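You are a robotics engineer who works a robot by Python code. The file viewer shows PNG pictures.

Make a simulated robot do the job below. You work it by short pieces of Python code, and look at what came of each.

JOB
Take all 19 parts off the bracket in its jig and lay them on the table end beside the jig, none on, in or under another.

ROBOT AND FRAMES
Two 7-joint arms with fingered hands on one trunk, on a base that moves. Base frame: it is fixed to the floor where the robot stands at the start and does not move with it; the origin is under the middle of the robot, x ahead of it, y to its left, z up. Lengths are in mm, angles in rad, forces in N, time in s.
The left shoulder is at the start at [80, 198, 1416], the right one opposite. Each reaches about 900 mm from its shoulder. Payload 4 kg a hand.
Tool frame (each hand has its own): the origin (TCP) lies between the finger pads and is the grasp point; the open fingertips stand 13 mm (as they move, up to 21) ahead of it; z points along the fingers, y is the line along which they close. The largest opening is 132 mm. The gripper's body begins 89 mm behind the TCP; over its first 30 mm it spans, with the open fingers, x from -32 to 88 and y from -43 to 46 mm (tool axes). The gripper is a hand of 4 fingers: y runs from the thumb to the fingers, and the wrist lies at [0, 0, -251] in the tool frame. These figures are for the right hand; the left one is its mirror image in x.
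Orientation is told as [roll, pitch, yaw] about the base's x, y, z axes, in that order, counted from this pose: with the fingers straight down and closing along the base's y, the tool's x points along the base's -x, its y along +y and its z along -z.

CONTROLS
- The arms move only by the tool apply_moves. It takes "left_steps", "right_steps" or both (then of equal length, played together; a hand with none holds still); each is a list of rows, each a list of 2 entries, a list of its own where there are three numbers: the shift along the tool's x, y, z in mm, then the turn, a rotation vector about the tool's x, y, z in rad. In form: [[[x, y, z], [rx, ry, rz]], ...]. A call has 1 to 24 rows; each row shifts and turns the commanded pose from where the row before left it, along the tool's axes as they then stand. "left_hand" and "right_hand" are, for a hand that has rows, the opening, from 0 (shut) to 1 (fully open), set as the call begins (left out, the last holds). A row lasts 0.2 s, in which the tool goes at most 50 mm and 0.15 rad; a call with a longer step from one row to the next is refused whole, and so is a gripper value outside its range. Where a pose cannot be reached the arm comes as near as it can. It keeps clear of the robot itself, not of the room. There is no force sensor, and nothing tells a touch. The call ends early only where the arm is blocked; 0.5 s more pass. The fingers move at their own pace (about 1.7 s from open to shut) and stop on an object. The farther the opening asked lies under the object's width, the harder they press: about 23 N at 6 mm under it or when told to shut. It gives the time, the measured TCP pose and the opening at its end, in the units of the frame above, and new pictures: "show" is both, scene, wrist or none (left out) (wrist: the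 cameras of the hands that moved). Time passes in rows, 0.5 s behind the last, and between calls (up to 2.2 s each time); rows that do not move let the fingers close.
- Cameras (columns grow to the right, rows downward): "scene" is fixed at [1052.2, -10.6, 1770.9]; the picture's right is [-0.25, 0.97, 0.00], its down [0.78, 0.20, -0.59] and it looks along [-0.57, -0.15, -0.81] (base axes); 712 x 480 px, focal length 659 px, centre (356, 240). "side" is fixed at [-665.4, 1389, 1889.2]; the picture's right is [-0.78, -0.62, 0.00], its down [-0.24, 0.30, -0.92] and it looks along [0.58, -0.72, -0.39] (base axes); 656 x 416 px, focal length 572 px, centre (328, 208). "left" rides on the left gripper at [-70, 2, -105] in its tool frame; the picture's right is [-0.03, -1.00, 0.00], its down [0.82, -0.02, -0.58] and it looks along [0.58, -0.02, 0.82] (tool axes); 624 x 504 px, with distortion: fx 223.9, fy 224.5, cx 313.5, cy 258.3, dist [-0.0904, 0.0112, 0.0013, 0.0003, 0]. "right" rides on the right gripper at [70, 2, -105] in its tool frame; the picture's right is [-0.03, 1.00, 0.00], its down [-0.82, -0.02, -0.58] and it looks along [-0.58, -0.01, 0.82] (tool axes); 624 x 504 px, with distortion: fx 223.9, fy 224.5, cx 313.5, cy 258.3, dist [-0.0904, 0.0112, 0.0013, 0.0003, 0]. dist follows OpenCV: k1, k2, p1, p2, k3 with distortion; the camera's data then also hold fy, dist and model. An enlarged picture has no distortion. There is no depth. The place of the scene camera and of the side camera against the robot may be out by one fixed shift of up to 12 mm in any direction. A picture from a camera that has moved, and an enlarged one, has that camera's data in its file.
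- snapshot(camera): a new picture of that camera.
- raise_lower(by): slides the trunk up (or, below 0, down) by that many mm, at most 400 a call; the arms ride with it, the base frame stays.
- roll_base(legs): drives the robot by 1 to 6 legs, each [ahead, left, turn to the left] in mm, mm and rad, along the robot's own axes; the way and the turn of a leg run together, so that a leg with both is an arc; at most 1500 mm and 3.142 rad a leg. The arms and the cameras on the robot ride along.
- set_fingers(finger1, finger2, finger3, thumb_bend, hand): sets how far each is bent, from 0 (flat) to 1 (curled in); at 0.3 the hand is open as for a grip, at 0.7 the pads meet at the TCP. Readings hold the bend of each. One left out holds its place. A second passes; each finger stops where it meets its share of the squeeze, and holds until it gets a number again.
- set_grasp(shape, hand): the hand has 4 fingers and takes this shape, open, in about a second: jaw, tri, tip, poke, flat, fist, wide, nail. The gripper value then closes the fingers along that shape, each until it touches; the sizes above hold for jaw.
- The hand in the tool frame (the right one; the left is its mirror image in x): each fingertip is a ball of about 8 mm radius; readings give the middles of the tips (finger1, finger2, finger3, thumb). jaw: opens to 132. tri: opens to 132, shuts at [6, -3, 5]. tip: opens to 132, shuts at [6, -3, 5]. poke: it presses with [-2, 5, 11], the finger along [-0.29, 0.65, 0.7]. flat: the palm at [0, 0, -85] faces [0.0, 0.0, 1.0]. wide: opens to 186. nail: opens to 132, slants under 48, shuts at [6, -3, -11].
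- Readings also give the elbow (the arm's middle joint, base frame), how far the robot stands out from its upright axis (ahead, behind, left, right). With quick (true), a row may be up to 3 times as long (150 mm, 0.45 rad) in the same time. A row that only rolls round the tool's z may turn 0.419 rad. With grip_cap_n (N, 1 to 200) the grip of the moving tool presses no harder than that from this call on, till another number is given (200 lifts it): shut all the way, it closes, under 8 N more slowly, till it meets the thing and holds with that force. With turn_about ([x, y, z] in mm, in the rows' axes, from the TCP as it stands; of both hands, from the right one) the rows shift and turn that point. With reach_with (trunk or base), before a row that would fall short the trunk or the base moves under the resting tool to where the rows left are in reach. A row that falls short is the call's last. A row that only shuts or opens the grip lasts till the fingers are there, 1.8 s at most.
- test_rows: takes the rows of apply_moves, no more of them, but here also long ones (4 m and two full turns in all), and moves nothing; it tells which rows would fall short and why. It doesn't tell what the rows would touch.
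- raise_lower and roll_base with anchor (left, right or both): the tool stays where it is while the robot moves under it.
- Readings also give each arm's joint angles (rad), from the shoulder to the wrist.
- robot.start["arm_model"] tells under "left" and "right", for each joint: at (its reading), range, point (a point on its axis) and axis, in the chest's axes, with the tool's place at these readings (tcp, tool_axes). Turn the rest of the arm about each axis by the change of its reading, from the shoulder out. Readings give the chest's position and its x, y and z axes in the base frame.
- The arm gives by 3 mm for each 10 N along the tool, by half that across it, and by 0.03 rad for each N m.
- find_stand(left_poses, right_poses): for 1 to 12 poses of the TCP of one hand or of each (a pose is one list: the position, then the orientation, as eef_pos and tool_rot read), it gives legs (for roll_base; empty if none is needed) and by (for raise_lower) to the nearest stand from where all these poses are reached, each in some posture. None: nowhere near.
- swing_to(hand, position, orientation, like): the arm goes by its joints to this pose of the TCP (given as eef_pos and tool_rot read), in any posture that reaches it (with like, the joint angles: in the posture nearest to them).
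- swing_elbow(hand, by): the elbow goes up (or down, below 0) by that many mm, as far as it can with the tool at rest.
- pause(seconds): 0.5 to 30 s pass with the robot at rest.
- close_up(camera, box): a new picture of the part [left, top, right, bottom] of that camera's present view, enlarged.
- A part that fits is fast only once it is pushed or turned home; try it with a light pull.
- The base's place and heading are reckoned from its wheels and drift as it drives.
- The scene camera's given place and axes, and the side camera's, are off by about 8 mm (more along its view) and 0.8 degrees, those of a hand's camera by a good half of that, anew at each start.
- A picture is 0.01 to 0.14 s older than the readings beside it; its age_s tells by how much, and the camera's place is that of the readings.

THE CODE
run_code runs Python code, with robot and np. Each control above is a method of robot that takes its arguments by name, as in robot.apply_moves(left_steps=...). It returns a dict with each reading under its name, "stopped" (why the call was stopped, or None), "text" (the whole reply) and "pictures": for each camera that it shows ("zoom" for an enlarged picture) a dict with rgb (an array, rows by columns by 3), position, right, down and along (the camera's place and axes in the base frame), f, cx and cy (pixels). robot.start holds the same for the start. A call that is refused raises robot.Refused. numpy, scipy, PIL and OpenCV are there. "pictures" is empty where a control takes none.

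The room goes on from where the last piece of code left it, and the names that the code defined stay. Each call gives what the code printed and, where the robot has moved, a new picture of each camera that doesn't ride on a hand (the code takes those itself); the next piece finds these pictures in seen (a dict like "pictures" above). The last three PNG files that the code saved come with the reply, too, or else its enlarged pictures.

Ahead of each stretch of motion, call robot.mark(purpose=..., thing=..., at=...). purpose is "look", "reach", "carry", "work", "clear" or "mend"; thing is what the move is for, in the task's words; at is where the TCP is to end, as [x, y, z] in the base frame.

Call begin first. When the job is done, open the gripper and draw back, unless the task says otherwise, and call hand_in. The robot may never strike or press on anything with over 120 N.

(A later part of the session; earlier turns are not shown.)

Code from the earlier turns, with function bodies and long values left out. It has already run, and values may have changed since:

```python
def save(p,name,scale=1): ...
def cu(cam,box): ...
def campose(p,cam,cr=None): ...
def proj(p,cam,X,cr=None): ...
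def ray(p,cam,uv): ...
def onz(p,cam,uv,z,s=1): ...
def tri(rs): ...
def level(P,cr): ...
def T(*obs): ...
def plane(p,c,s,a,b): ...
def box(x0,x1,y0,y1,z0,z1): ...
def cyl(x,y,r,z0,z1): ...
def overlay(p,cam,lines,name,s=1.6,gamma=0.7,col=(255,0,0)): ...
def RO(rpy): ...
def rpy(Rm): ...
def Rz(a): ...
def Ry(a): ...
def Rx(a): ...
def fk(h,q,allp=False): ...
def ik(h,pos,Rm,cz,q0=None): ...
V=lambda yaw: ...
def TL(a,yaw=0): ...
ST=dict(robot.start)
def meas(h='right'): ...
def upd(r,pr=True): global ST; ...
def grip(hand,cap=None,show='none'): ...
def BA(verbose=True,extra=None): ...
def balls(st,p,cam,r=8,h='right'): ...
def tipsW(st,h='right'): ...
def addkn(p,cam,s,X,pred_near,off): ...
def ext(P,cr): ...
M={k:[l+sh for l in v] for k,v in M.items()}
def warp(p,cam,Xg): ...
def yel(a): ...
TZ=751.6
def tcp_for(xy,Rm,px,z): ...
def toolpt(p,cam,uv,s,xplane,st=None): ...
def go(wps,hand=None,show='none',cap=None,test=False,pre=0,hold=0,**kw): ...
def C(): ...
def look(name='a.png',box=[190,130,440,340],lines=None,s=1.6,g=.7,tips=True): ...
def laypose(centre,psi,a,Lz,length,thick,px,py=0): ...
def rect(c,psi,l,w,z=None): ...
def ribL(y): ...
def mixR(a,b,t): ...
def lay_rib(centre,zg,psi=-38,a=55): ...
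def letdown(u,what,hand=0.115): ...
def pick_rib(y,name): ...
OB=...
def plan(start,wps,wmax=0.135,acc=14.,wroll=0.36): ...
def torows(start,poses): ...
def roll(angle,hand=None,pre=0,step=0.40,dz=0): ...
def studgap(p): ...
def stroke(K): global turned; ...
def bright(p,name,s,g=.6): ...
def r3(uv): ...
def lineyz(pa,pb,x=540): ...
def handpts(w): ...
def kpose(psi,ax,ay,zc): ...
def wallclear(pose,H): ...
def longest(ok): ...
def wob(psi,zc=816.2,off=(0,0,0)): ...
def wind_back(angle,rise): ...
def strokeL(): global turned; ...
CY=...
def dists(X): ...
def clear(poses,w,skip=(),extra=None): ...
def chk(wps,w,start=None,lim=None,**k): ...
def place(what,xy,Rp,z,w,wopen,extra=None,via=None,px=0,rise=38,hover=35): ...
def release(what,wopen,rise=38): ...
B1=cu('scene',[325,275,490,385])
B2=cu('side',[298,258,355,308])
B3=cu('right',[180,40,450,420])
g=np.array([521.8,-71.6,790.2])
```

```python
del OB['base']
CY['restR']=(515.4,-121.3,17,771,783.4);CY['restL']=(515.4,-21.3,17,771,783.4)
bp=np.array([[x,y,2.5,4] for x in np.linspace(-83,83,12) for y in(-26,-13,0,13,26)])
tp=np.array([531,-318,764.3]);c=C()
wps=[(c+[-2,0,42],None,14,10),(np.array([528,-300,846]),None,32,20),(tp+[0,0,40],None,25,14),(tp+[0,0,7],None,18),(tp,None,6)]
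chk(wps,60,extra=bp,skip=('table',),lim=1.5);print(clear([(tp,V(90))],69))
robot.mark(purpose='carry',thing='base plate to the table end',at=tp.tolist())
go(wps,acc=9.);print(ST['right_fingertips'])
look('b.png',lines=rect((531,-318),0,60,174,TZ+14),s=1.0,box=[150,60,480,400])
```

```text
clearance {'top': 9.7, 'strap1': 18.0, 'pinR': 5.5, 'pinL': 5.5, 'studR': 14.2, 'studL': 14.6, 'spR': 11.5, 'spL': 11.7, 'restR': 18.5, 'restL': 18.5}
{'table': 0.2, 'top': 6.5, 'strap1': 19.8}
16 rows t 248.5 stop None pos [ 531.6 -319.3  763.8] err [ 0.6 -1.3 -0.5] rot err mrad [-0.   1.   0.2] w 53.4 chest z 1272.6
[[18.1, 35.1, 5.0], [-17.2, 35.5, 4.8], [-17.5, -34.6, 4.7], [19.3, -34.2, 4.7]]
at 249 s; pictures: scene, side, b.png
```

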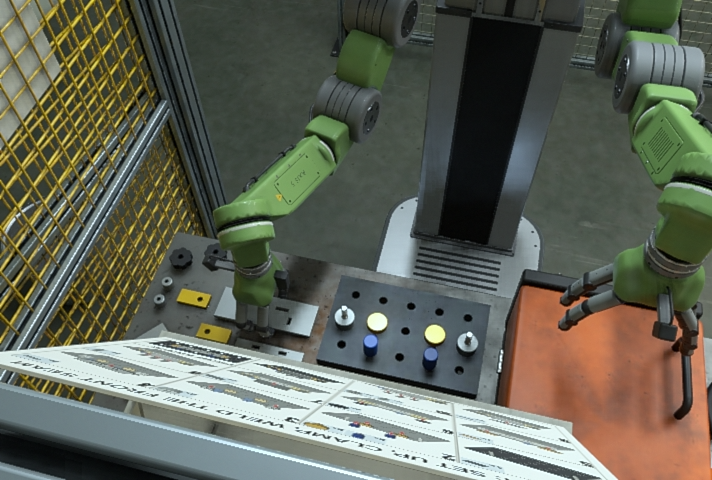

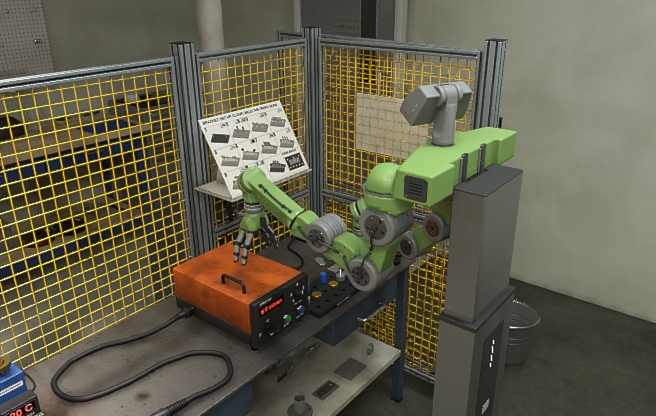

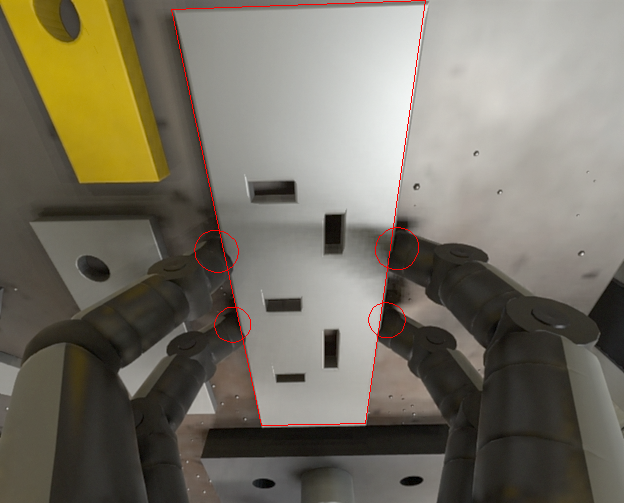

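```python
release('base plate',0.52)
OB['basep']=(501.5,561.5,-406,-231.5,752,759.6)
look('a.png',lines=rect((531.5,-318.7),0,60,174,TZ+8),s=1.0,box=[150,60,480,400])
S12=cu('scene',[325,285,490,385]);D16=cu('side',[298,262,355,308])
ln=cyl(515.4,-121.3,16,771.4,783.4)+cyl(515.4,-21.3,16,771.4,783.4)+cyl(523.1,-176.3,16.5,771.4,791.4)+cyl(523.2,33.5,16.5,771.4,791.4)+cyl(565.4,-121.4,11.5,771.4,806)+cyl(565.4,-21.4,11.5,771.4,806)
overlay(S12,'scene',ln,'b.png',1.9,gamma=.6);overlay(D16,'side',ln,'c.png',1.8,gamma=.6)
```

```text
4 rows t 250.7 stop None pos [ 532.1 -316.   804.1] err [1.1 2.  1.8] rot err mrad [ 0.  -1.   0.2] w 67.9 chest z 1272.5
at 251 s; pictures: scene, side, a.png, b.png, c.png
```

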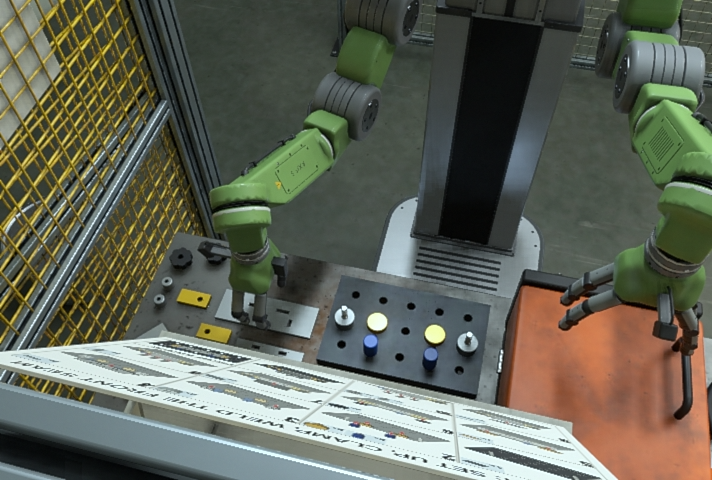

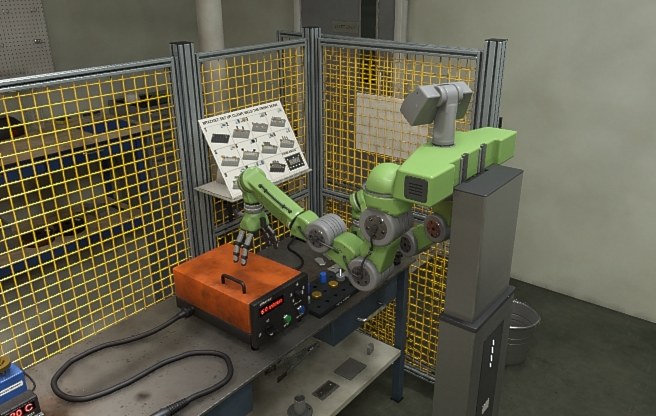

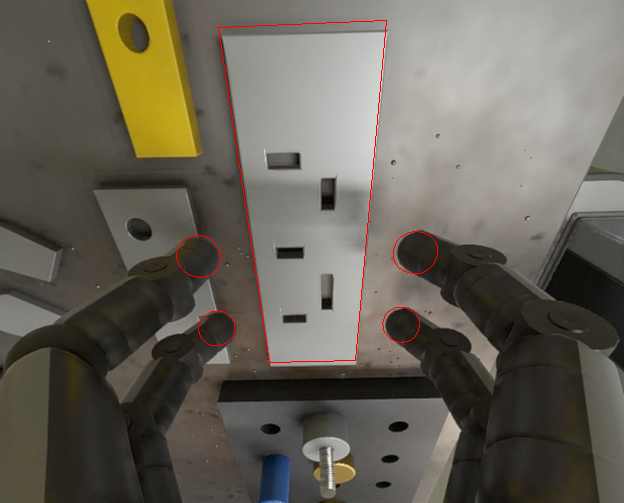

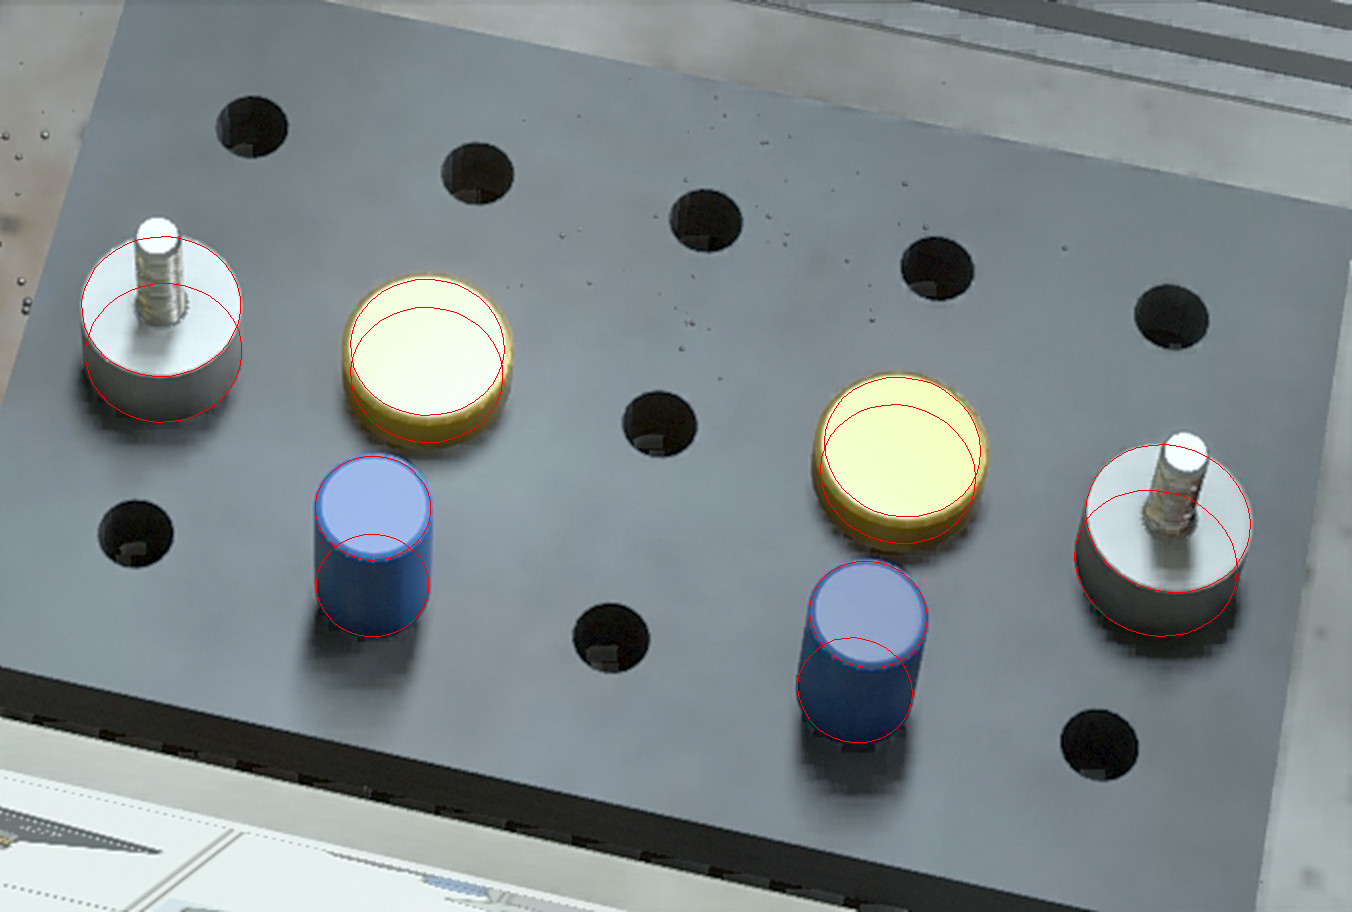

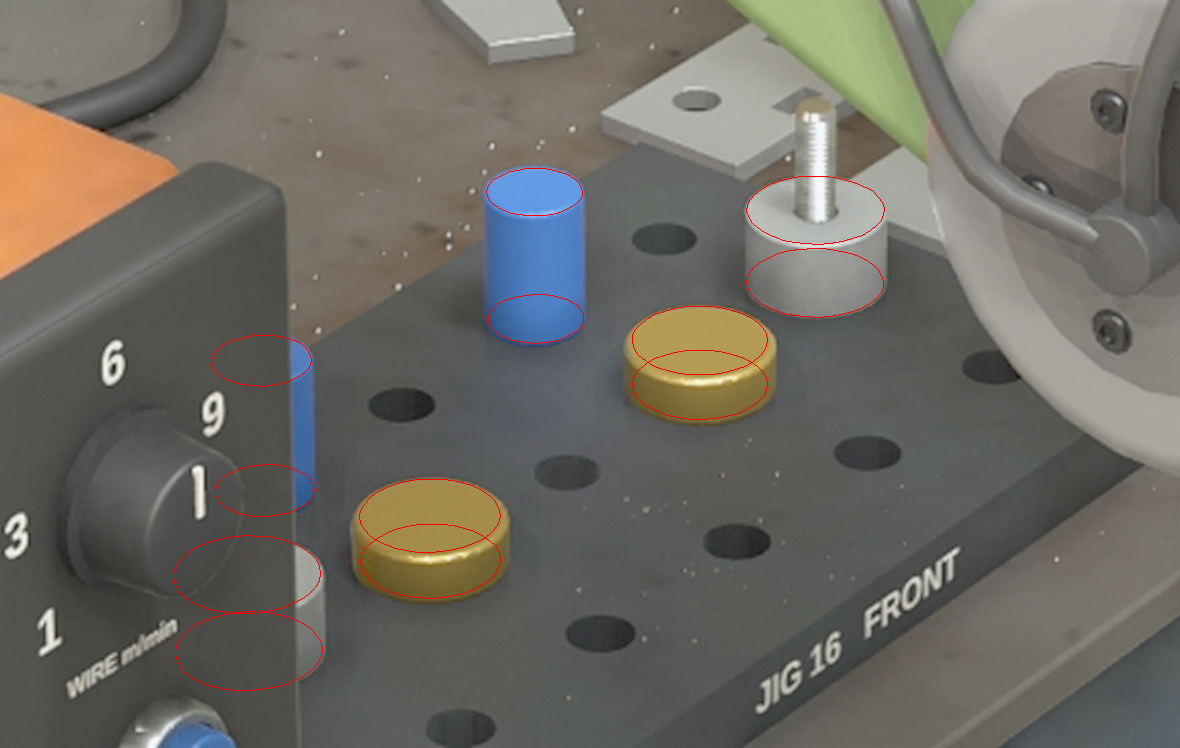

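```python
CY['restR']=(515.4,-121.3,18,771,783.4);CY['restL']=(515.4,-21.3,18,771,783.4);CY['pinR']=(565.4,-121.4,12,771,806);CY['pinL']=(565.4,-21.4,12,771,806)
CY['spR']=(523.1,-176.3,16.8,771,791.4);CY['spL']=(523.2,33.5,16.8,771,791.4)
def mn(d): 
    if not d:return(99,'')
    k=min(d,key=d.get);return(d[k],k)
for nm,z,w,sk in[('spR',787,34,()),('spL',787,34,()),('restR',784.5,36,('spR','spL')),('restL',784.5,36,('spR','spL'))]:
    print(nm,[(y,)+mn(clear([(np.array([CY[nm][0],CY[nm][1],z+dz]),V(y)) for dz in(0,10,20,40)],w,skip=(nm,'jig')+sk)) for y in range(-15,181,15)])
```

```text
spR [(-15, -2.2, 'restR'), (0, 1.8, 'restR'), (15, 2.2, 'restR'), (30, -2.0, 'restR'), (45, -3.0, 'restR'), (60, 0.8, 'restR'), (75, 7.3, 'restR'), (90, 14.8, 'restR'), (105, 3.5, 'pinR'), (120, 2.1, 'pinR'), (135, 1.1, 'restR'), (150, -2.9, 'restR'), (165, -2.2, 'restR'), (180, 1.8, 'restR')]
spL [(-15, -6.6, 'welder'), (0, -9.4, 'hinge'), (15, -6.6, 'welder'), (30, -5.9, 'welder'), (45, -1.7, 'welder'), (60, 2.1, 'pinL'), (75, 1.0, 'welder'), (90, 1.2, 'welder'), (105, 1.0, 'welder'), (120, -1.1, 'hinge'), (135, -8.2, 'hinge'), (150, -5.9, 'welder'), (165, -6.6, 'welder'), (180, -9.4, 'hinge')]
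restR [(-15, -7.8, 'studR'), (0, -1.3, 'studR'), (15, -0.5, 'studR'), (30, -8.1, 'studR'), (45, -3.0, 'pinR'), (60, -9.1, 'pinR'), (75, -9.1, 'pinR'), (90, -2.0, 'pinR'), (105, -9.1, 'pinR'), (120, -9.1, 'pinR'), (135, -2.9, 'pinR'), (150, 2.5, 'studR'), (165, -7.8, 'studR'), (180, -1.3, 'studR')]
restL [(-15, -0.4, 'studL'), (0, -1.5, 'studL'), (15, -8.0, 'studL'), (30, 2.4, 'studL'), (45, -3.0, 'pinL'), (60, -9.1, 'pinL'), (75, -9.1, 'pinL'), (90, -2.0, 'pinL'), (105, -9.1, 'pinL'), (120, -9.1, 'pinL'), (135, -2.9, 'pinL'), (150, -8.3, 'studL'), (165, -0.4, 'studL'), (180, -1.5, 'studL')]
at 251 s; pictures: none, as the robot has not moved
```

```python
from scipy.optimize import minimize
OB['strap2']=(520.5,547,-480.5,-425,752,762)
seq=[('sp1',16.8,20,19.5,34,0,V(90)),('sp2',16.8,20,19.5,34,0,Rx(np.radians(4))@V(90)),('pin1',12,52,48,34,-18,V(90)),('rest1',18,29,30,36,0,V(90)),('rest2',18,29,30,36,0,V(90))]
HP={s[4]:handpts(s[4]) for s in seq};HP={k:v[v[:,2]>-60] for k,v in HP.items()}
keepOB={k:OB[k] for k in('basep','jig','strap2')};keepCY={k:CY[k] for k in('knob1',)}
def score(v,pr=False):
    placed=dict(keepCY);vals=[]
    for (n,r_,h,zt,w,px,Rm),xy in zip(seq,v.reshape(-1,2)):
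        tp=tcp_for(xy,Rm,px,TZ+zt);H=HP[w];X=tp+H[:,:3]@Rm.T;f=[];gp=[]
        for k,b in keepOB.items():
            f.append((np.linalg.norm(np.maximum(np.maximum(np.array(b[0::2])-X,X-np.array(b[1::2])),0),axis=1)-H[:,3]).min())
            gp.append(np.linalg.norm(np.maximum(np.maximum(np.array(b[0:4:2])-xy,xy-np.array(b[1:4:2])),0))-r_)
        for k,(x,y,rr,z0,z1) in placed.items():
            f.append((np.hypot(np.maximum(np.hypot(X[:,0]-x,X[:,1]-y)-rr,0),np.maximum(X[:,2]-z1,0))-H[:,3]).min());gp.append(np.hypot(xy[0]-x,xy[1]-y)-rr-r_)
        edge=xy[0]-r_-398-(25 if n=='pin1' else 0)
        vals+=[min(f)+7,min(gp),edge,-205-(xy[1]+r_)]
        if pr:print(n,xy.round(),'finger',round(min(f),1),'gap',round(min(gp),1),'edge',round(edge))
        placed[n]=(xy[0],xy[1],r_,752,TZ+h)
    vals=np.array(vals);return np.log(np.exp(-vals/1.5).sum())*1.5
v0=np.array([466,-392,430,-352,474,-335,440,-288,450,-240.])
s=minimize(score,v0,method='Powell',options=dict(maxiter=12,xtol=.3));score(s.x,True);SP=s.x.reshape(-1,2).round()
print(clear([(tcp_for((573,-451),V(90),-18,TZ+48),V(90))],34))
```

```text
sp1 [ 440. -392.] finger 13.4 gap 16.7 edge 25
sp2 [ 433. -342.] finger 11.9 gap 16.6 edge 18
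pin1 [ 473. -362.] finger 15.5 gap 16.2 edge 38
rest1 [ 440. -292.] finger 13.2 gap 16.3 edge 24
rest2 [ 453. -241.] finger 9.7 gap 16.7 edge 37
{'bossR': 16.3}
at 251 s; pictures: none, as the robot has not moved
```

```python
def pick(what,g,Rg,wopen,skip,lift,via,speed=8,hover=50,lim=1.5,lines=None):
    wps=via+[(g+[0,0,hover],Rg,46,22),(g,None,16)]
    chk(wps,wopen*132,skip=skip,lim=lim)
    robot.mark(purpose='reach',thing=what,at=g.tolist())
    go(wps,hand=wopen)
    look('c.png',lines=lines,s=1.0)
    grip(0.0);zg=meas()[0][2]
    robot.mark(purpose='work',thing='lift the '+what+' off the jig',at=(g+[0,0,lift]).tolist())
    go([(g+[0,0,lift],None,speed)]);print(ST['right_fingertips'])
    look('a.png',s=1.0,lines=M['jig'])
    return (zg+g[2])/2
g=np.array([523.1,-176.3,788.3])
zg=pick('right spacer',g,V(90),0.26,('spR','jig'),60,[(np.array([528,-262,838.]),None,35,25)],lines=cyl(523.1,-176.3,16.8,771.4,791.4))
```

```text
clearance {'pinR': 15.1, 'studR': 15.2, 'restR': 14.9}
9 rows t 253.6 stop None pos [ 522.3 -175.7  789.5] err [-0.8  0.6  1.2] rot err mrad [-0.   1.   0.2] w 34.4 chest z 1266.8
t 254.9 stop None pos [ 522.3 -175.7  789.2] err [-0.8  0.6  0.9] rot err mrad [-0.   1.   0.2] w 12.6 chest z 1266.7
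tips [[16.9, 11.6, 3.3], [-18.6, 11.6, 3.5], [-18.3, -12.7, 3.8], [19.2, -10.5, 3.7]] bend [0.69, 0.68, 0.68, 0.67]
8 rows t 257.0 stop None pos [ 523.7 -176.1  848.3] err [0.6 0.2 0. ] rot err mrad [-1.  -1.   0.2] w 9.0 chest z 1266.8
[[17.7, 9.8, 3.6], [-18.2, 9.2, 2.9], [-18.3, -12.7, 3.8], [21.5, -1.5, 1.2]]
at 257 s; pictures: scene, side, c.png, a.png
```

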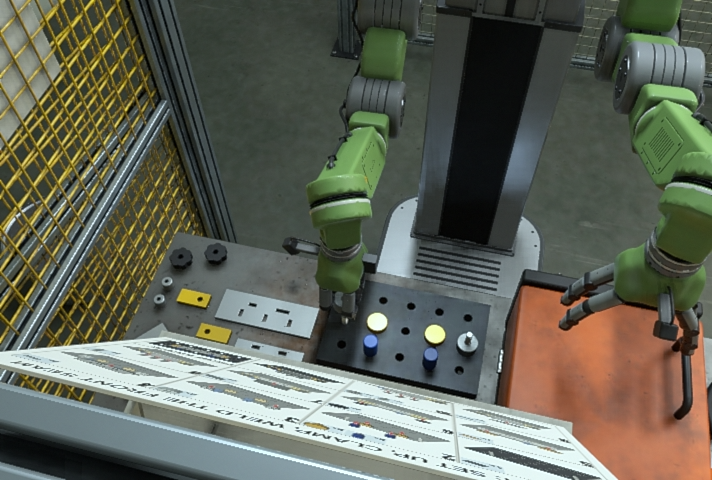

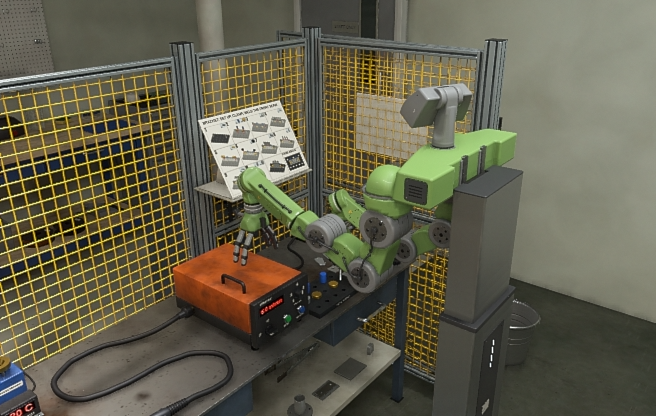

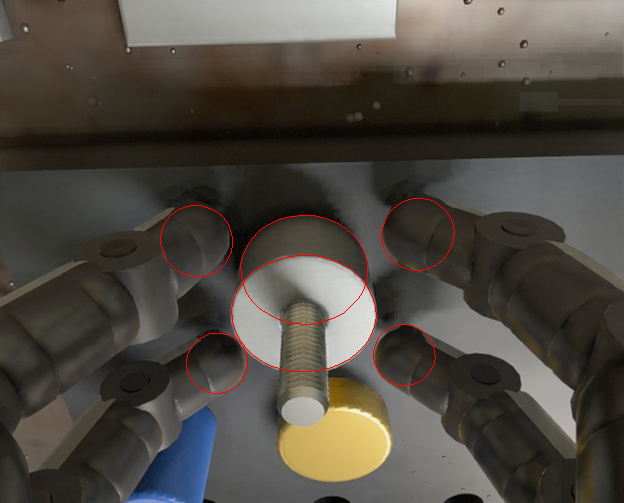

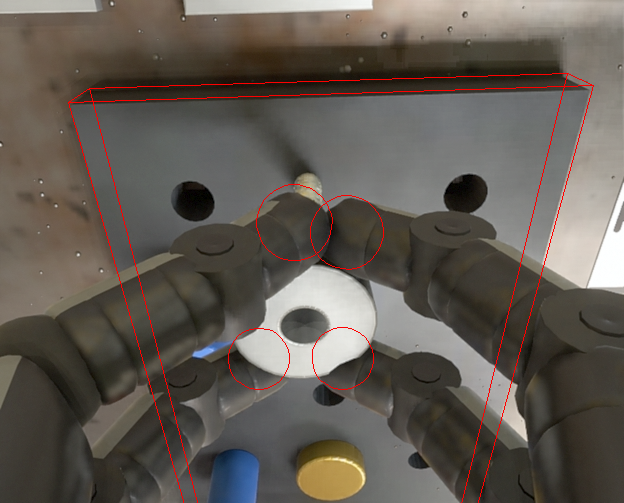

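```python
pz=meas()[0];ln=cyl(pz[0],pz[1],16.8,pz[2]-17.5,pz[2]+2.5)
D17=cu('side',[318,248,358,284]);overlay(D17,'side',ln,'b.png',1.5,gamma=.55)
S=cu('scene',[315,275,375,335]);overlay(S,'scene',ln,'c.png',1.4,gamma=.5)
p=look('a.png',box=[250,170,380,310],lines=ln,s=1.4)
```

```text
at 257 s; pictures: b.png, c.png, a.png
```

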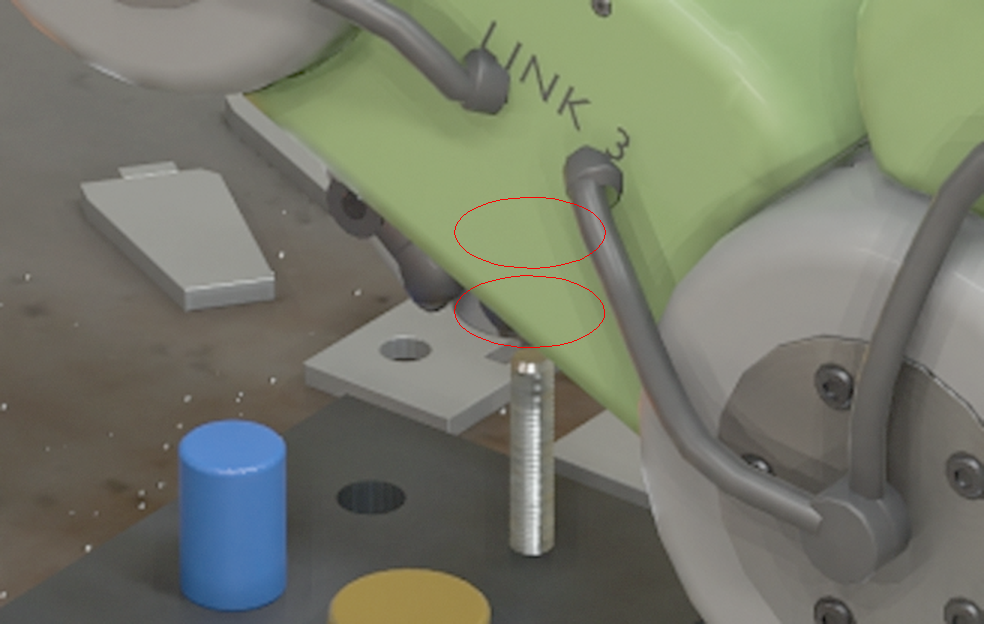

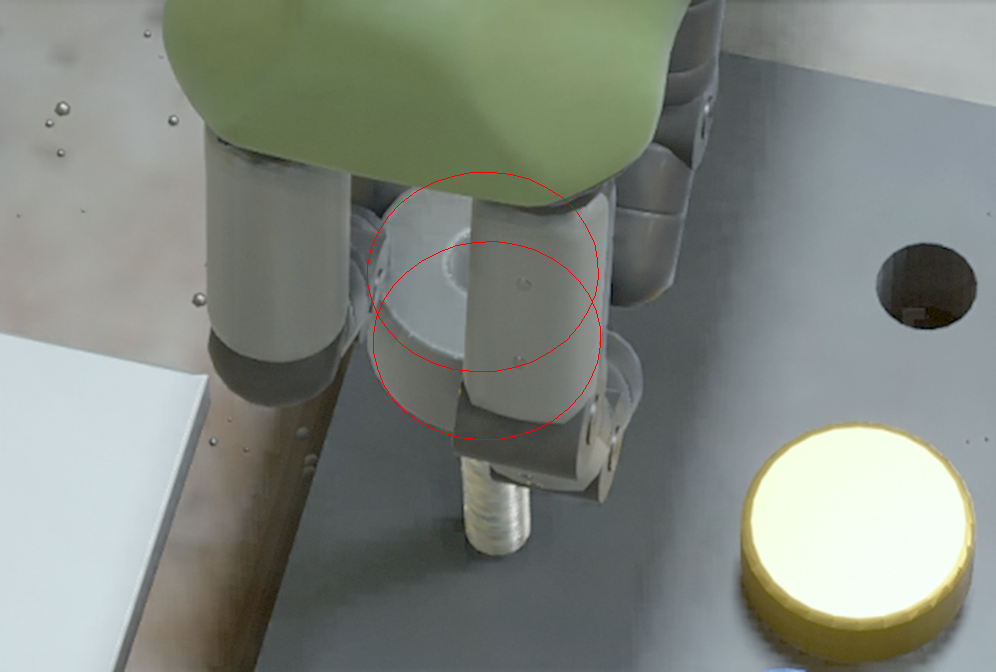

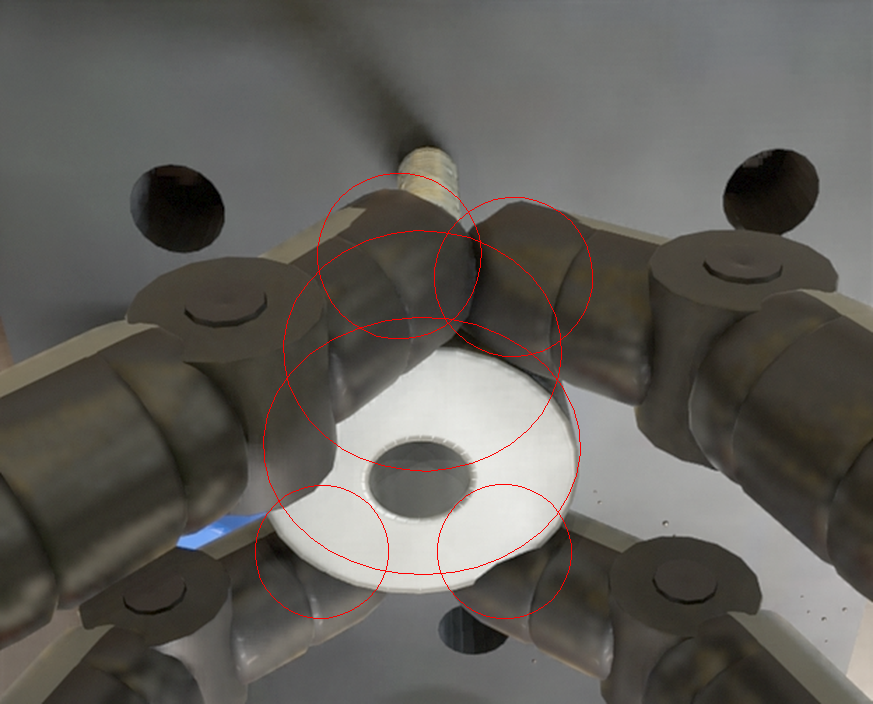

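```python
del CY['spR']
def cylpts(r_,z0,z1,px=0):
    a=np.linspace(0,2*np.pi,12,endpoint=False)
    return np.array([[px+(r_-3)*np.cos(t),(r_-3)*np.sin(t),z,3] for t in a for z in(z0+3,(z0+z1)/2,z1-3)])
place('right spacer',(440,-392),V(90),TZ+16.8,12,0.26,extra=cylpts(16.8,-3,17),via=[(np.array([505,-225,850.]),None,35,30)],hover=38)
print(ST['right_fingertips'])
look('b.png',lines=cyl(440,-392,16.8,TZ,TZ+20),s=1.0)
release('right spacer',0.26)
CY['sp1']=(440,-392,16.8,752,771.6)
look('a.png',lines=cyl(440,-392,16.8,TZ,TZ+20),s=1.1,box=[150,60,480,400])
```

```text
clearance {'knob1': 9.0, 'studR': 10.4}
open {'knob1': 13.5}
10 rows t 259.7 stop None pos [ 439.9 -393.   768.8] err [-0.1 -1.   0.4] rot err mrad [-0.   1.   0.2] w 8.9 chest z 1274.9
[[17.7, 9.8, 3.6], [-18.2, 9.2, 2.9], [-18.3, -12.7, 3.8], [21.5, -1.5, 1.2]]
4 rows t 261.9 stop None pos [ 439.8 -391.1  806.4] err [-0.2  0.9  0. ] rot err mrad [-1.  -1.   0.2] w 34.2 chest z 1274.9
at 262 s; pictures: scene, side, b.png, a.png
```

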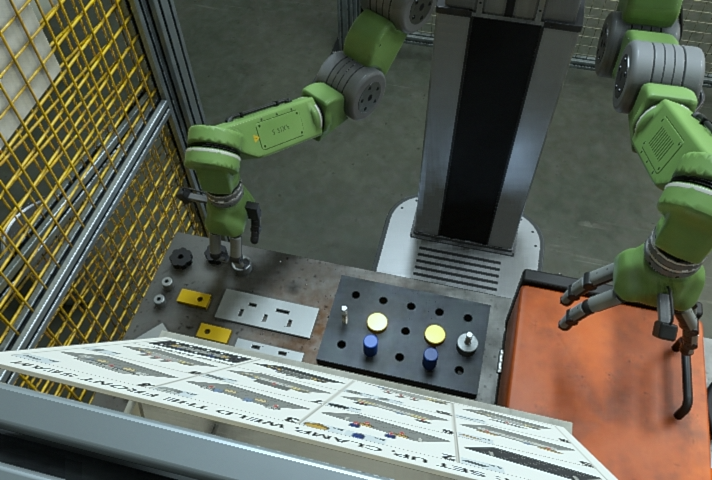

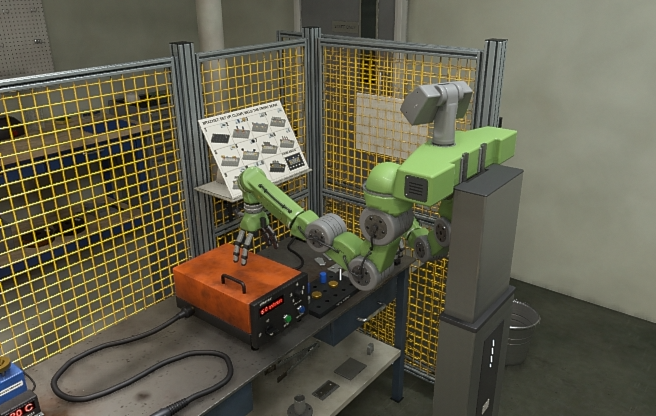

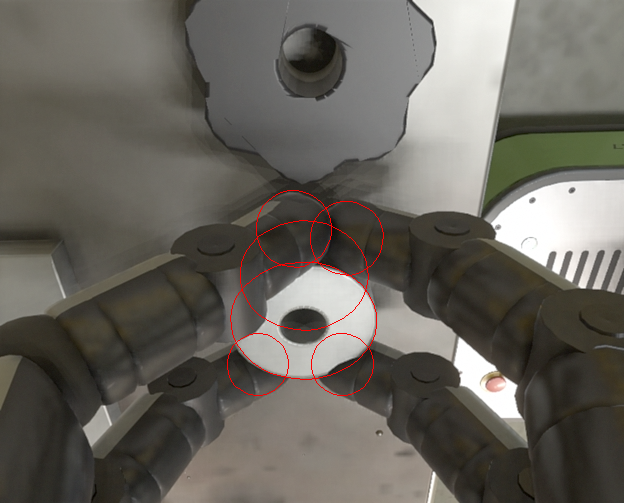

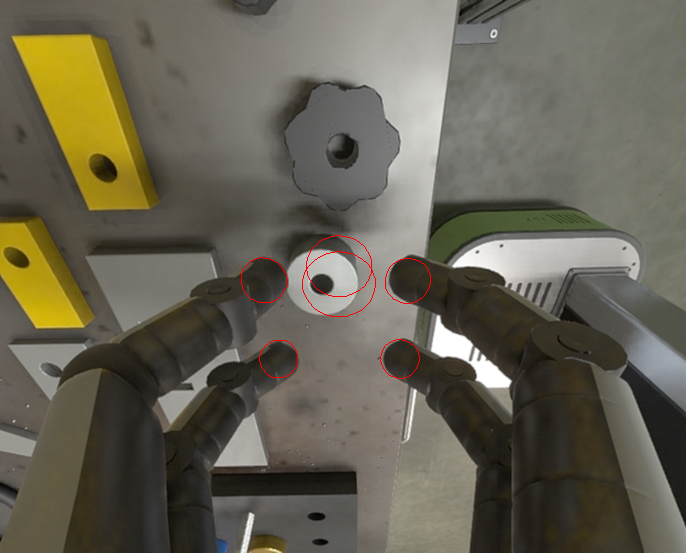

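```python
S=cu('scene',[200,235,290,300]);overlay(S,'scene',cyl(447,-392,16.8,TZ,TZ+20),'b.png',1.1)
CY['sp1']=(447,-392,16.8,752,771.6)
def pick(what,g,Rg,wopen,skip,lift,via,speed=8,hover=50,lim=1.5,lines=None,cap=200):
    wps=via+[(g+[0,0,hover],Rg,46,22),(g,None,16)]
    chk(wps,wopen*132,skip=skip,lim=lim)
    robot.mark(purpose='reach',thing=what,at=g.tolist())
    go(wps,hand=wopen)
    look('c.png',lines=lines,s=1.0)
    grip(0.0,cap=cap);zg=meas()[0][2]
    robot.mark(purpose='work',thing='lift the '+what+' off the jig',at=(g+[0,0,lift]).tolist())
    go([(g+[0,0,lift],None,speed)]);print(ST['right_fingertips'])
    look('a.png',s=1.0,lines=M['jig'])
    return (zg+g[2])/2
Rg=Rx(np.radians(4))@V(90);g=np.array([523.2,33.3,783.6])-Rg@np.array([0,0,4.2])
zg=pick('left spacer',g,Rg,0.26,('spL','jig'),60,[(np.array([485,-235,852.]),None,46,60)],hover=58,lines=cyl(523.2,33.5,16.8,771.4,791.4),cap=13)
```

```text
clearance {'welder': 9.2, 'pinL': 13.2, 'studR': 16.1, 'studL': 18.5, 'restL': 14.6}
15 rows t 265.4 stop None pos [523.   34.3 787.4] err [-0.2  1.3 -0.4] rot err mrad [-3.8  3.  -1.6] w 34.2 chest z 1276.9
t 266.7 stop None pos [523.3  34.5 788.3] err [0.1 1.5 0.5] rot err mrad [-3.8  2.  -1.7] w 12.2 chest z 1276.9
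tips [[17.3, 15.3, 5.2], [-16.9, 13.7, 4.6], [-17.5, -13.4, 5.7], [18.5, -14.4, 4.7]] bend [0.66, 0.66, 0.67, 0.66]
8 rows t 268.8 stop None pos [523.2  33.1 847.3] err [ 0.   0.1 -0.5] rot err mrad [-3.8  2.  -1.7] w 12.2 chest z 1270.3
[[18.0, 13.4, 4.2], [-18.2, 10.7, 4.3], [-18.3, -11.3, 4.0], [20.1, -11.2, 4.2]]
at 269 s; pictures: scene, side, b.png, c.png, a.png
```

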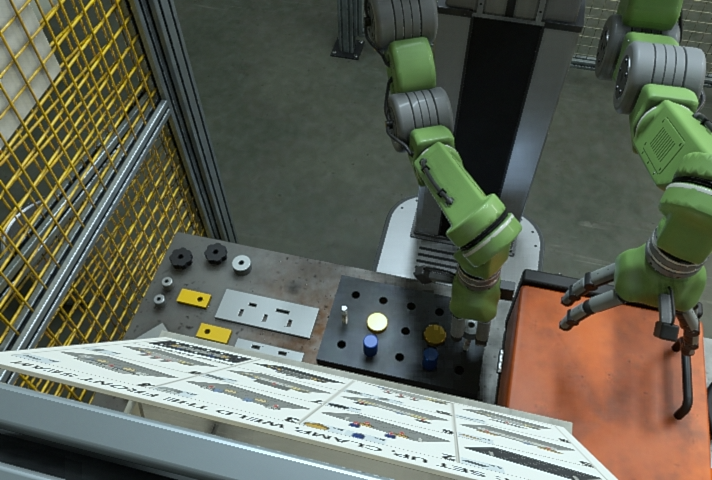

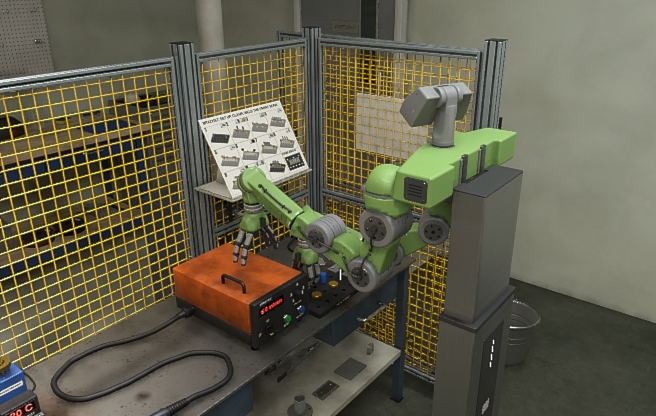

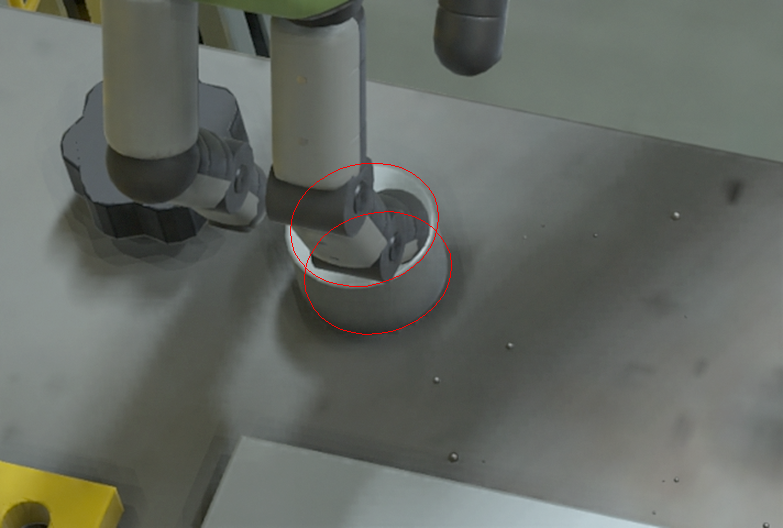

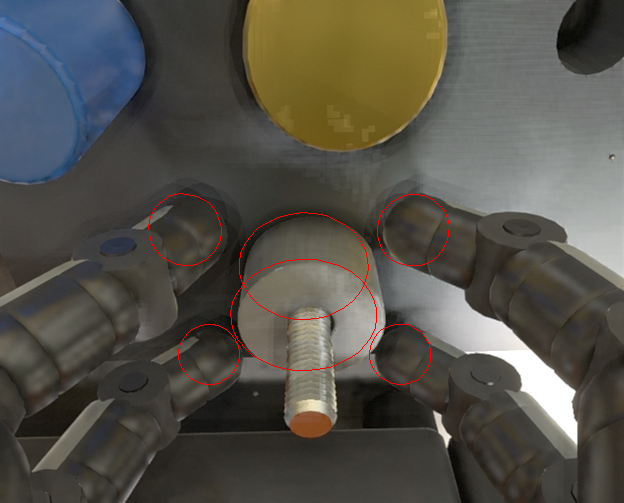

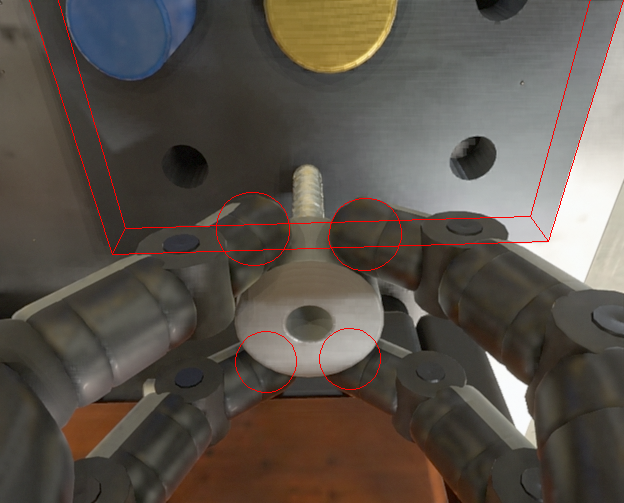

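```python
del CY['spL']
place('left spacer',(433,-342),Rg,TZ+(zg-771.4)-0.2,12,0.26,extra=cylpts(16.8,-3,17),via=[(np.array([490,-150,852.]),None,46,50)],hover=38)
release('left spacer',0.26)
CY['sp2']=(433,-342,16.8,752,771.6)
look('b.png',lines=cyl(433,-342,16.8,TZ,TZ+20),s=1.1,box=[150,60,480,400])
g=np.array([565.4,-139.4,802.5])
zg=pick('right stop pin',g,V(90),0.28,('pinR','jig'),30,[(np.array([500,-240,850.]),V(90),46,50)],hover=44,speed=6,lines=cyl(565.4,-121.4,12,771.4,806))
pz=meas()[0];dz=pz[2]-zg
D18=cu('side',[305,255,350,295]);overlay(D18,'side',cyl(565.4,-121.4,12,771.4+dz,806+dz)+cyl(565.4,-121.4,7,771.4+dz-15,771.4+dz-15),'c.png',1.8,gamma=.6)
```

```text
clearance {'studL': 10.7, 'sp1': 7.4}
open {'sp1': 9.4}
14 rows t 272.1 stop None pos [ 432.8 -341.6  769. ] err [-0.2  0.4  1. ] rot err mrad [-3.8  2.  -1.7] w 11.1 chest z 1274.6
4 rows t 274.1 stop None pos [ 431.5 -342.4  807.2] err [-1.5 -0.4  1.2] rot err mrad [-3.8  0.  -1.8] w 34.0 chest z 1274.6
clearance {'studR': 5.1, 'restR': 7.6}
10 rows t 276.5 stop None pos [ 565.3 -137.9  802.9] err [-0.1  1.5  0.4] rot err mrad [ 0.   4.  -2.8] w 35.6 chest z 1274.2
t 278.6 stop None pos [ 566.1 -139.8  801.3] err [ 0.7 -0.4 -1.2] rot err mrad [-2.   2.  -2.8] w 3.8 chest z 1274.2
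tips [[17.7, 5.8, 5.1], [-18.2, 17.0, 3.8], [-17.3, -16.6, 5.0], [18.7, -4.0, 3.5]] bend [0.71, 0.65, 0.65, 0.7]
5 rows t 280.0 stop None pos [ 565.8 -139.1  830. ] err [ 0.4  0.3 -2.5] rot err mrad [ 0.   2.  -2.8] w 3.8 chest z 1267.7
[[17.7, 5.8, 5.1], [-18.2, 17.0, 3.8], [-17.3, -16.6, 5.0], [18.7, -4.0, 3.5]]
at 280 s; pictures: scene, side, b.png, a.png, c.png
```

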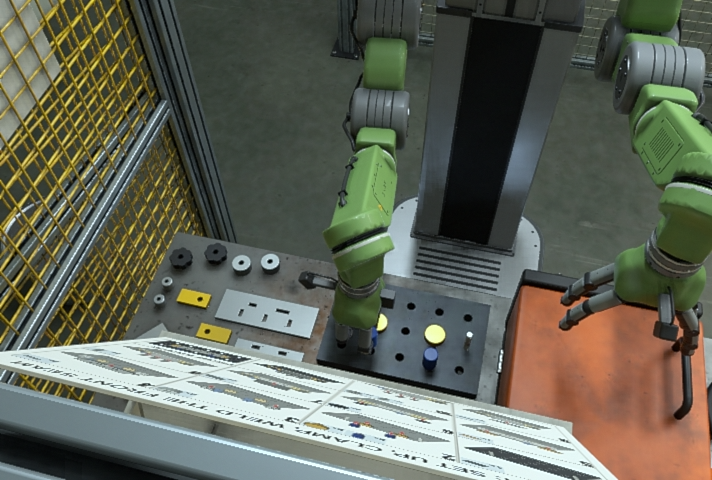

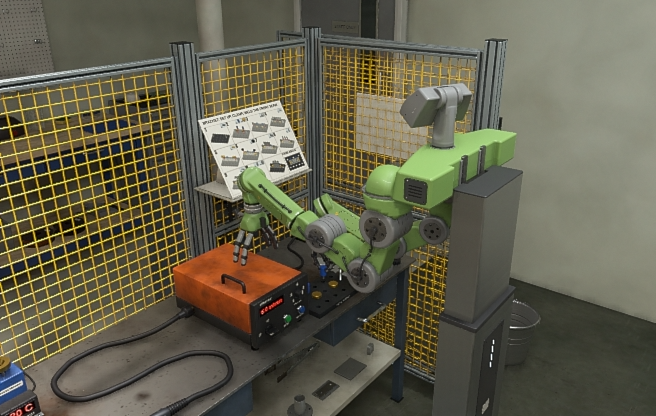

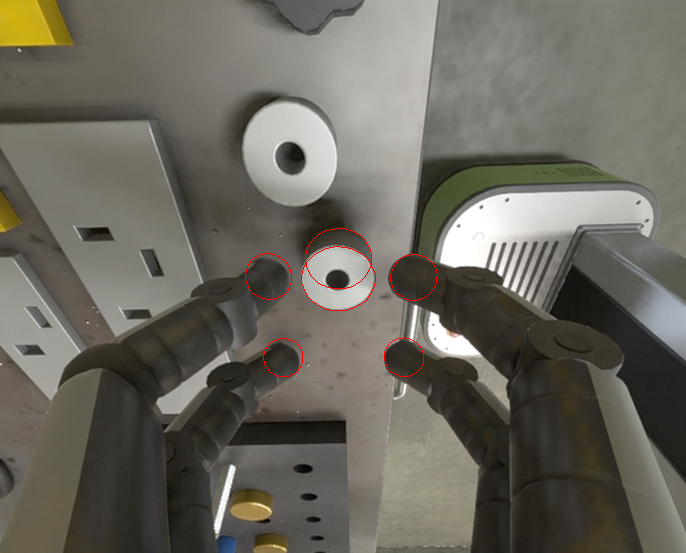

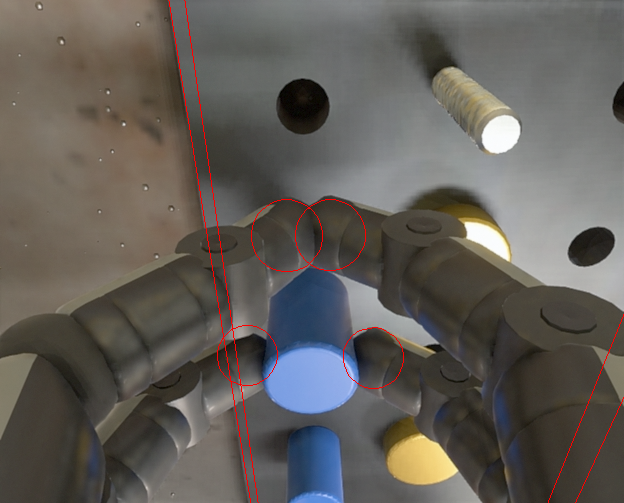

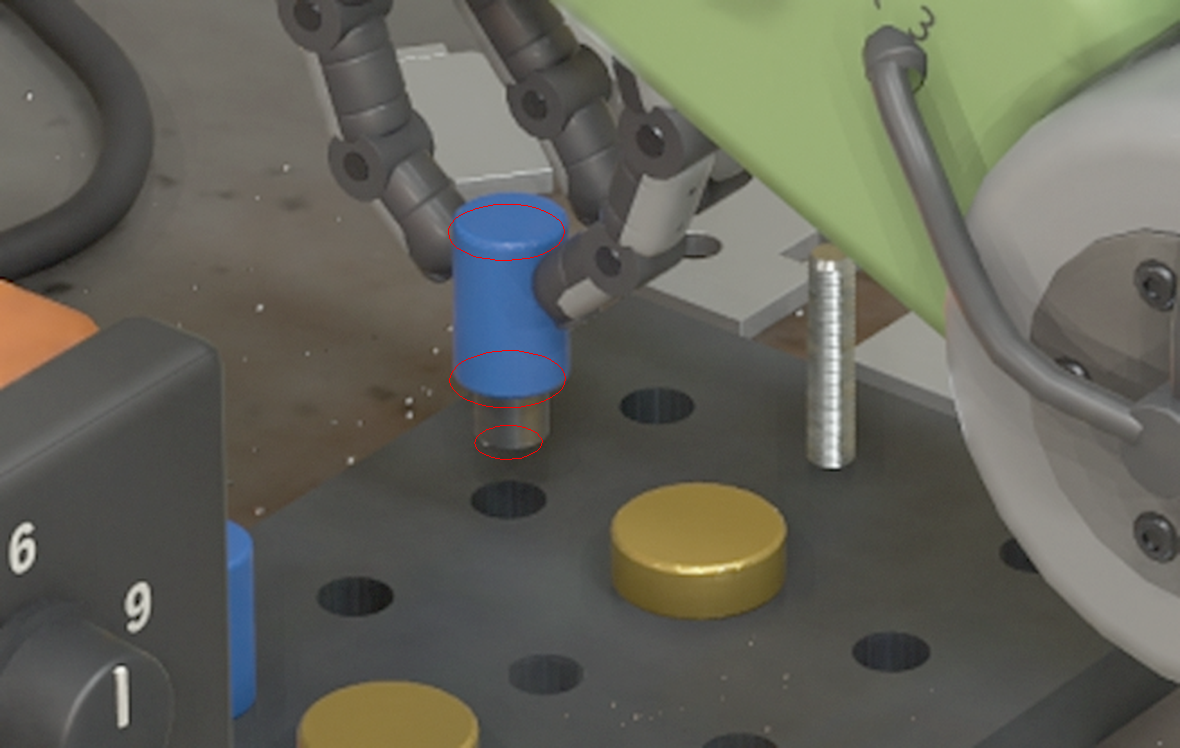

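```python
del CY['pinR']
pinpts=np.vstack([cylpts(12,-4,31,-18),cylpts(7.7,31,46,-18)])
place('right stop pin',(573,-451),V(90),797.3,24,0.27,extra=pinpts,px=-18,via=[(np.array([570,-230,836.]),None,40,40)],hover=32)
S=cu('scene',[145,260,235,340]);overlay(S,'scene',cyl(573,-451,12,TZ+15,TZ+49.6),'b.png',1.2)
look('a.png',lines=cyl(573,-451,12,TZ+15,TZ+49.6),s=1.0)
```

```text
clearance {'jig': 15.3, 'strap2': 15.5, 'bossR': 13.8, 'studR': 11.3}
open {'bossR': 14.5}
12 rows t 283.6 stop None pos [ 572.8 -468.4  798.3] err [-0.2  0.6  1. ] rot err mrad [ 0.   2.  -2.8] w 3.8 chest z 1263.2
at 284 s; pictures: scene, side, b.png, a.png
```

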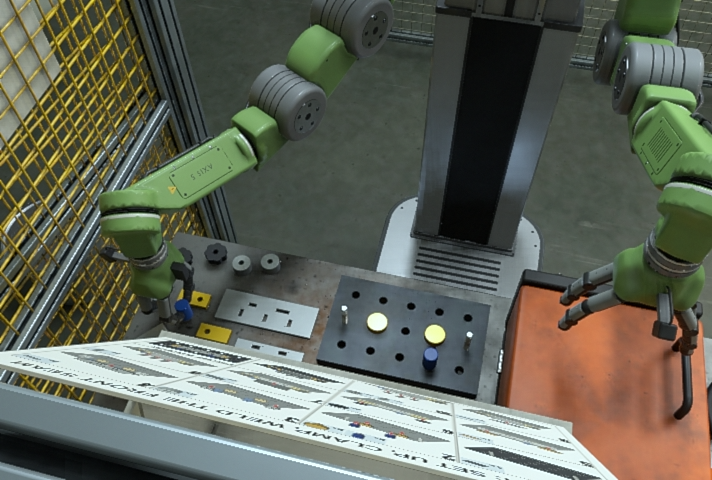

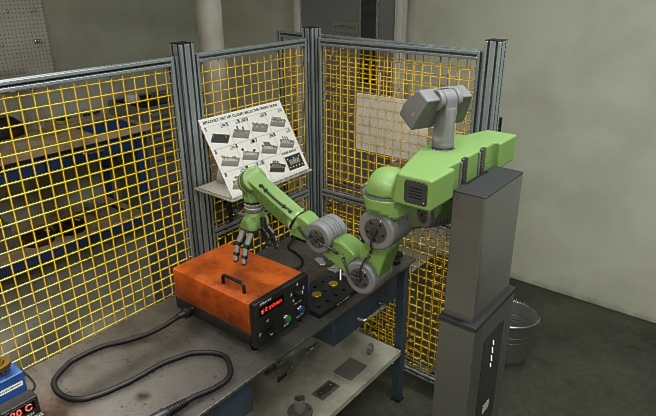

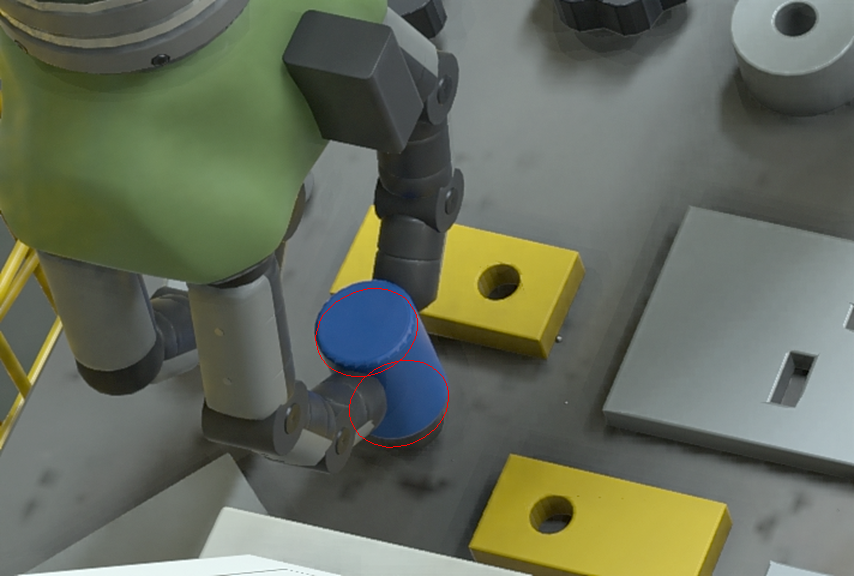

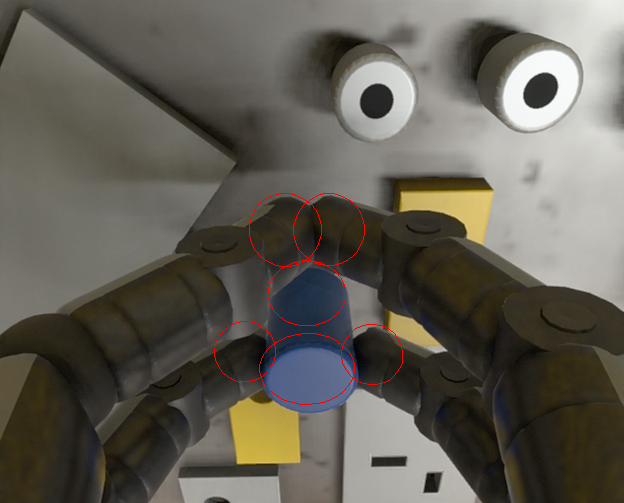

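```python
robot.mark(purpose='clear',thing='right stop pin, standing on the table',at=(C()+[0,0,32]).tolist())
go([(C()+[0,0,32],None,16)],hand=0.28,pre=2)
CY['pin2']=(573,-451,12,752,801.5)
look('b.png',lines=cyl(573,-451,12,TZ+15,TZ+49.6),s=1.1,box=[150,60,480,400])
```

```text
5 rows t 286.3 stop None pos [ 572.3 -469.1  830.6] err [-0.7 -0.1  1.3] rot err mrad [ 0.   2.  -2.8] w 38.2 chest z 1263.2
at 286 s; pictures: scene, side, b.png
```

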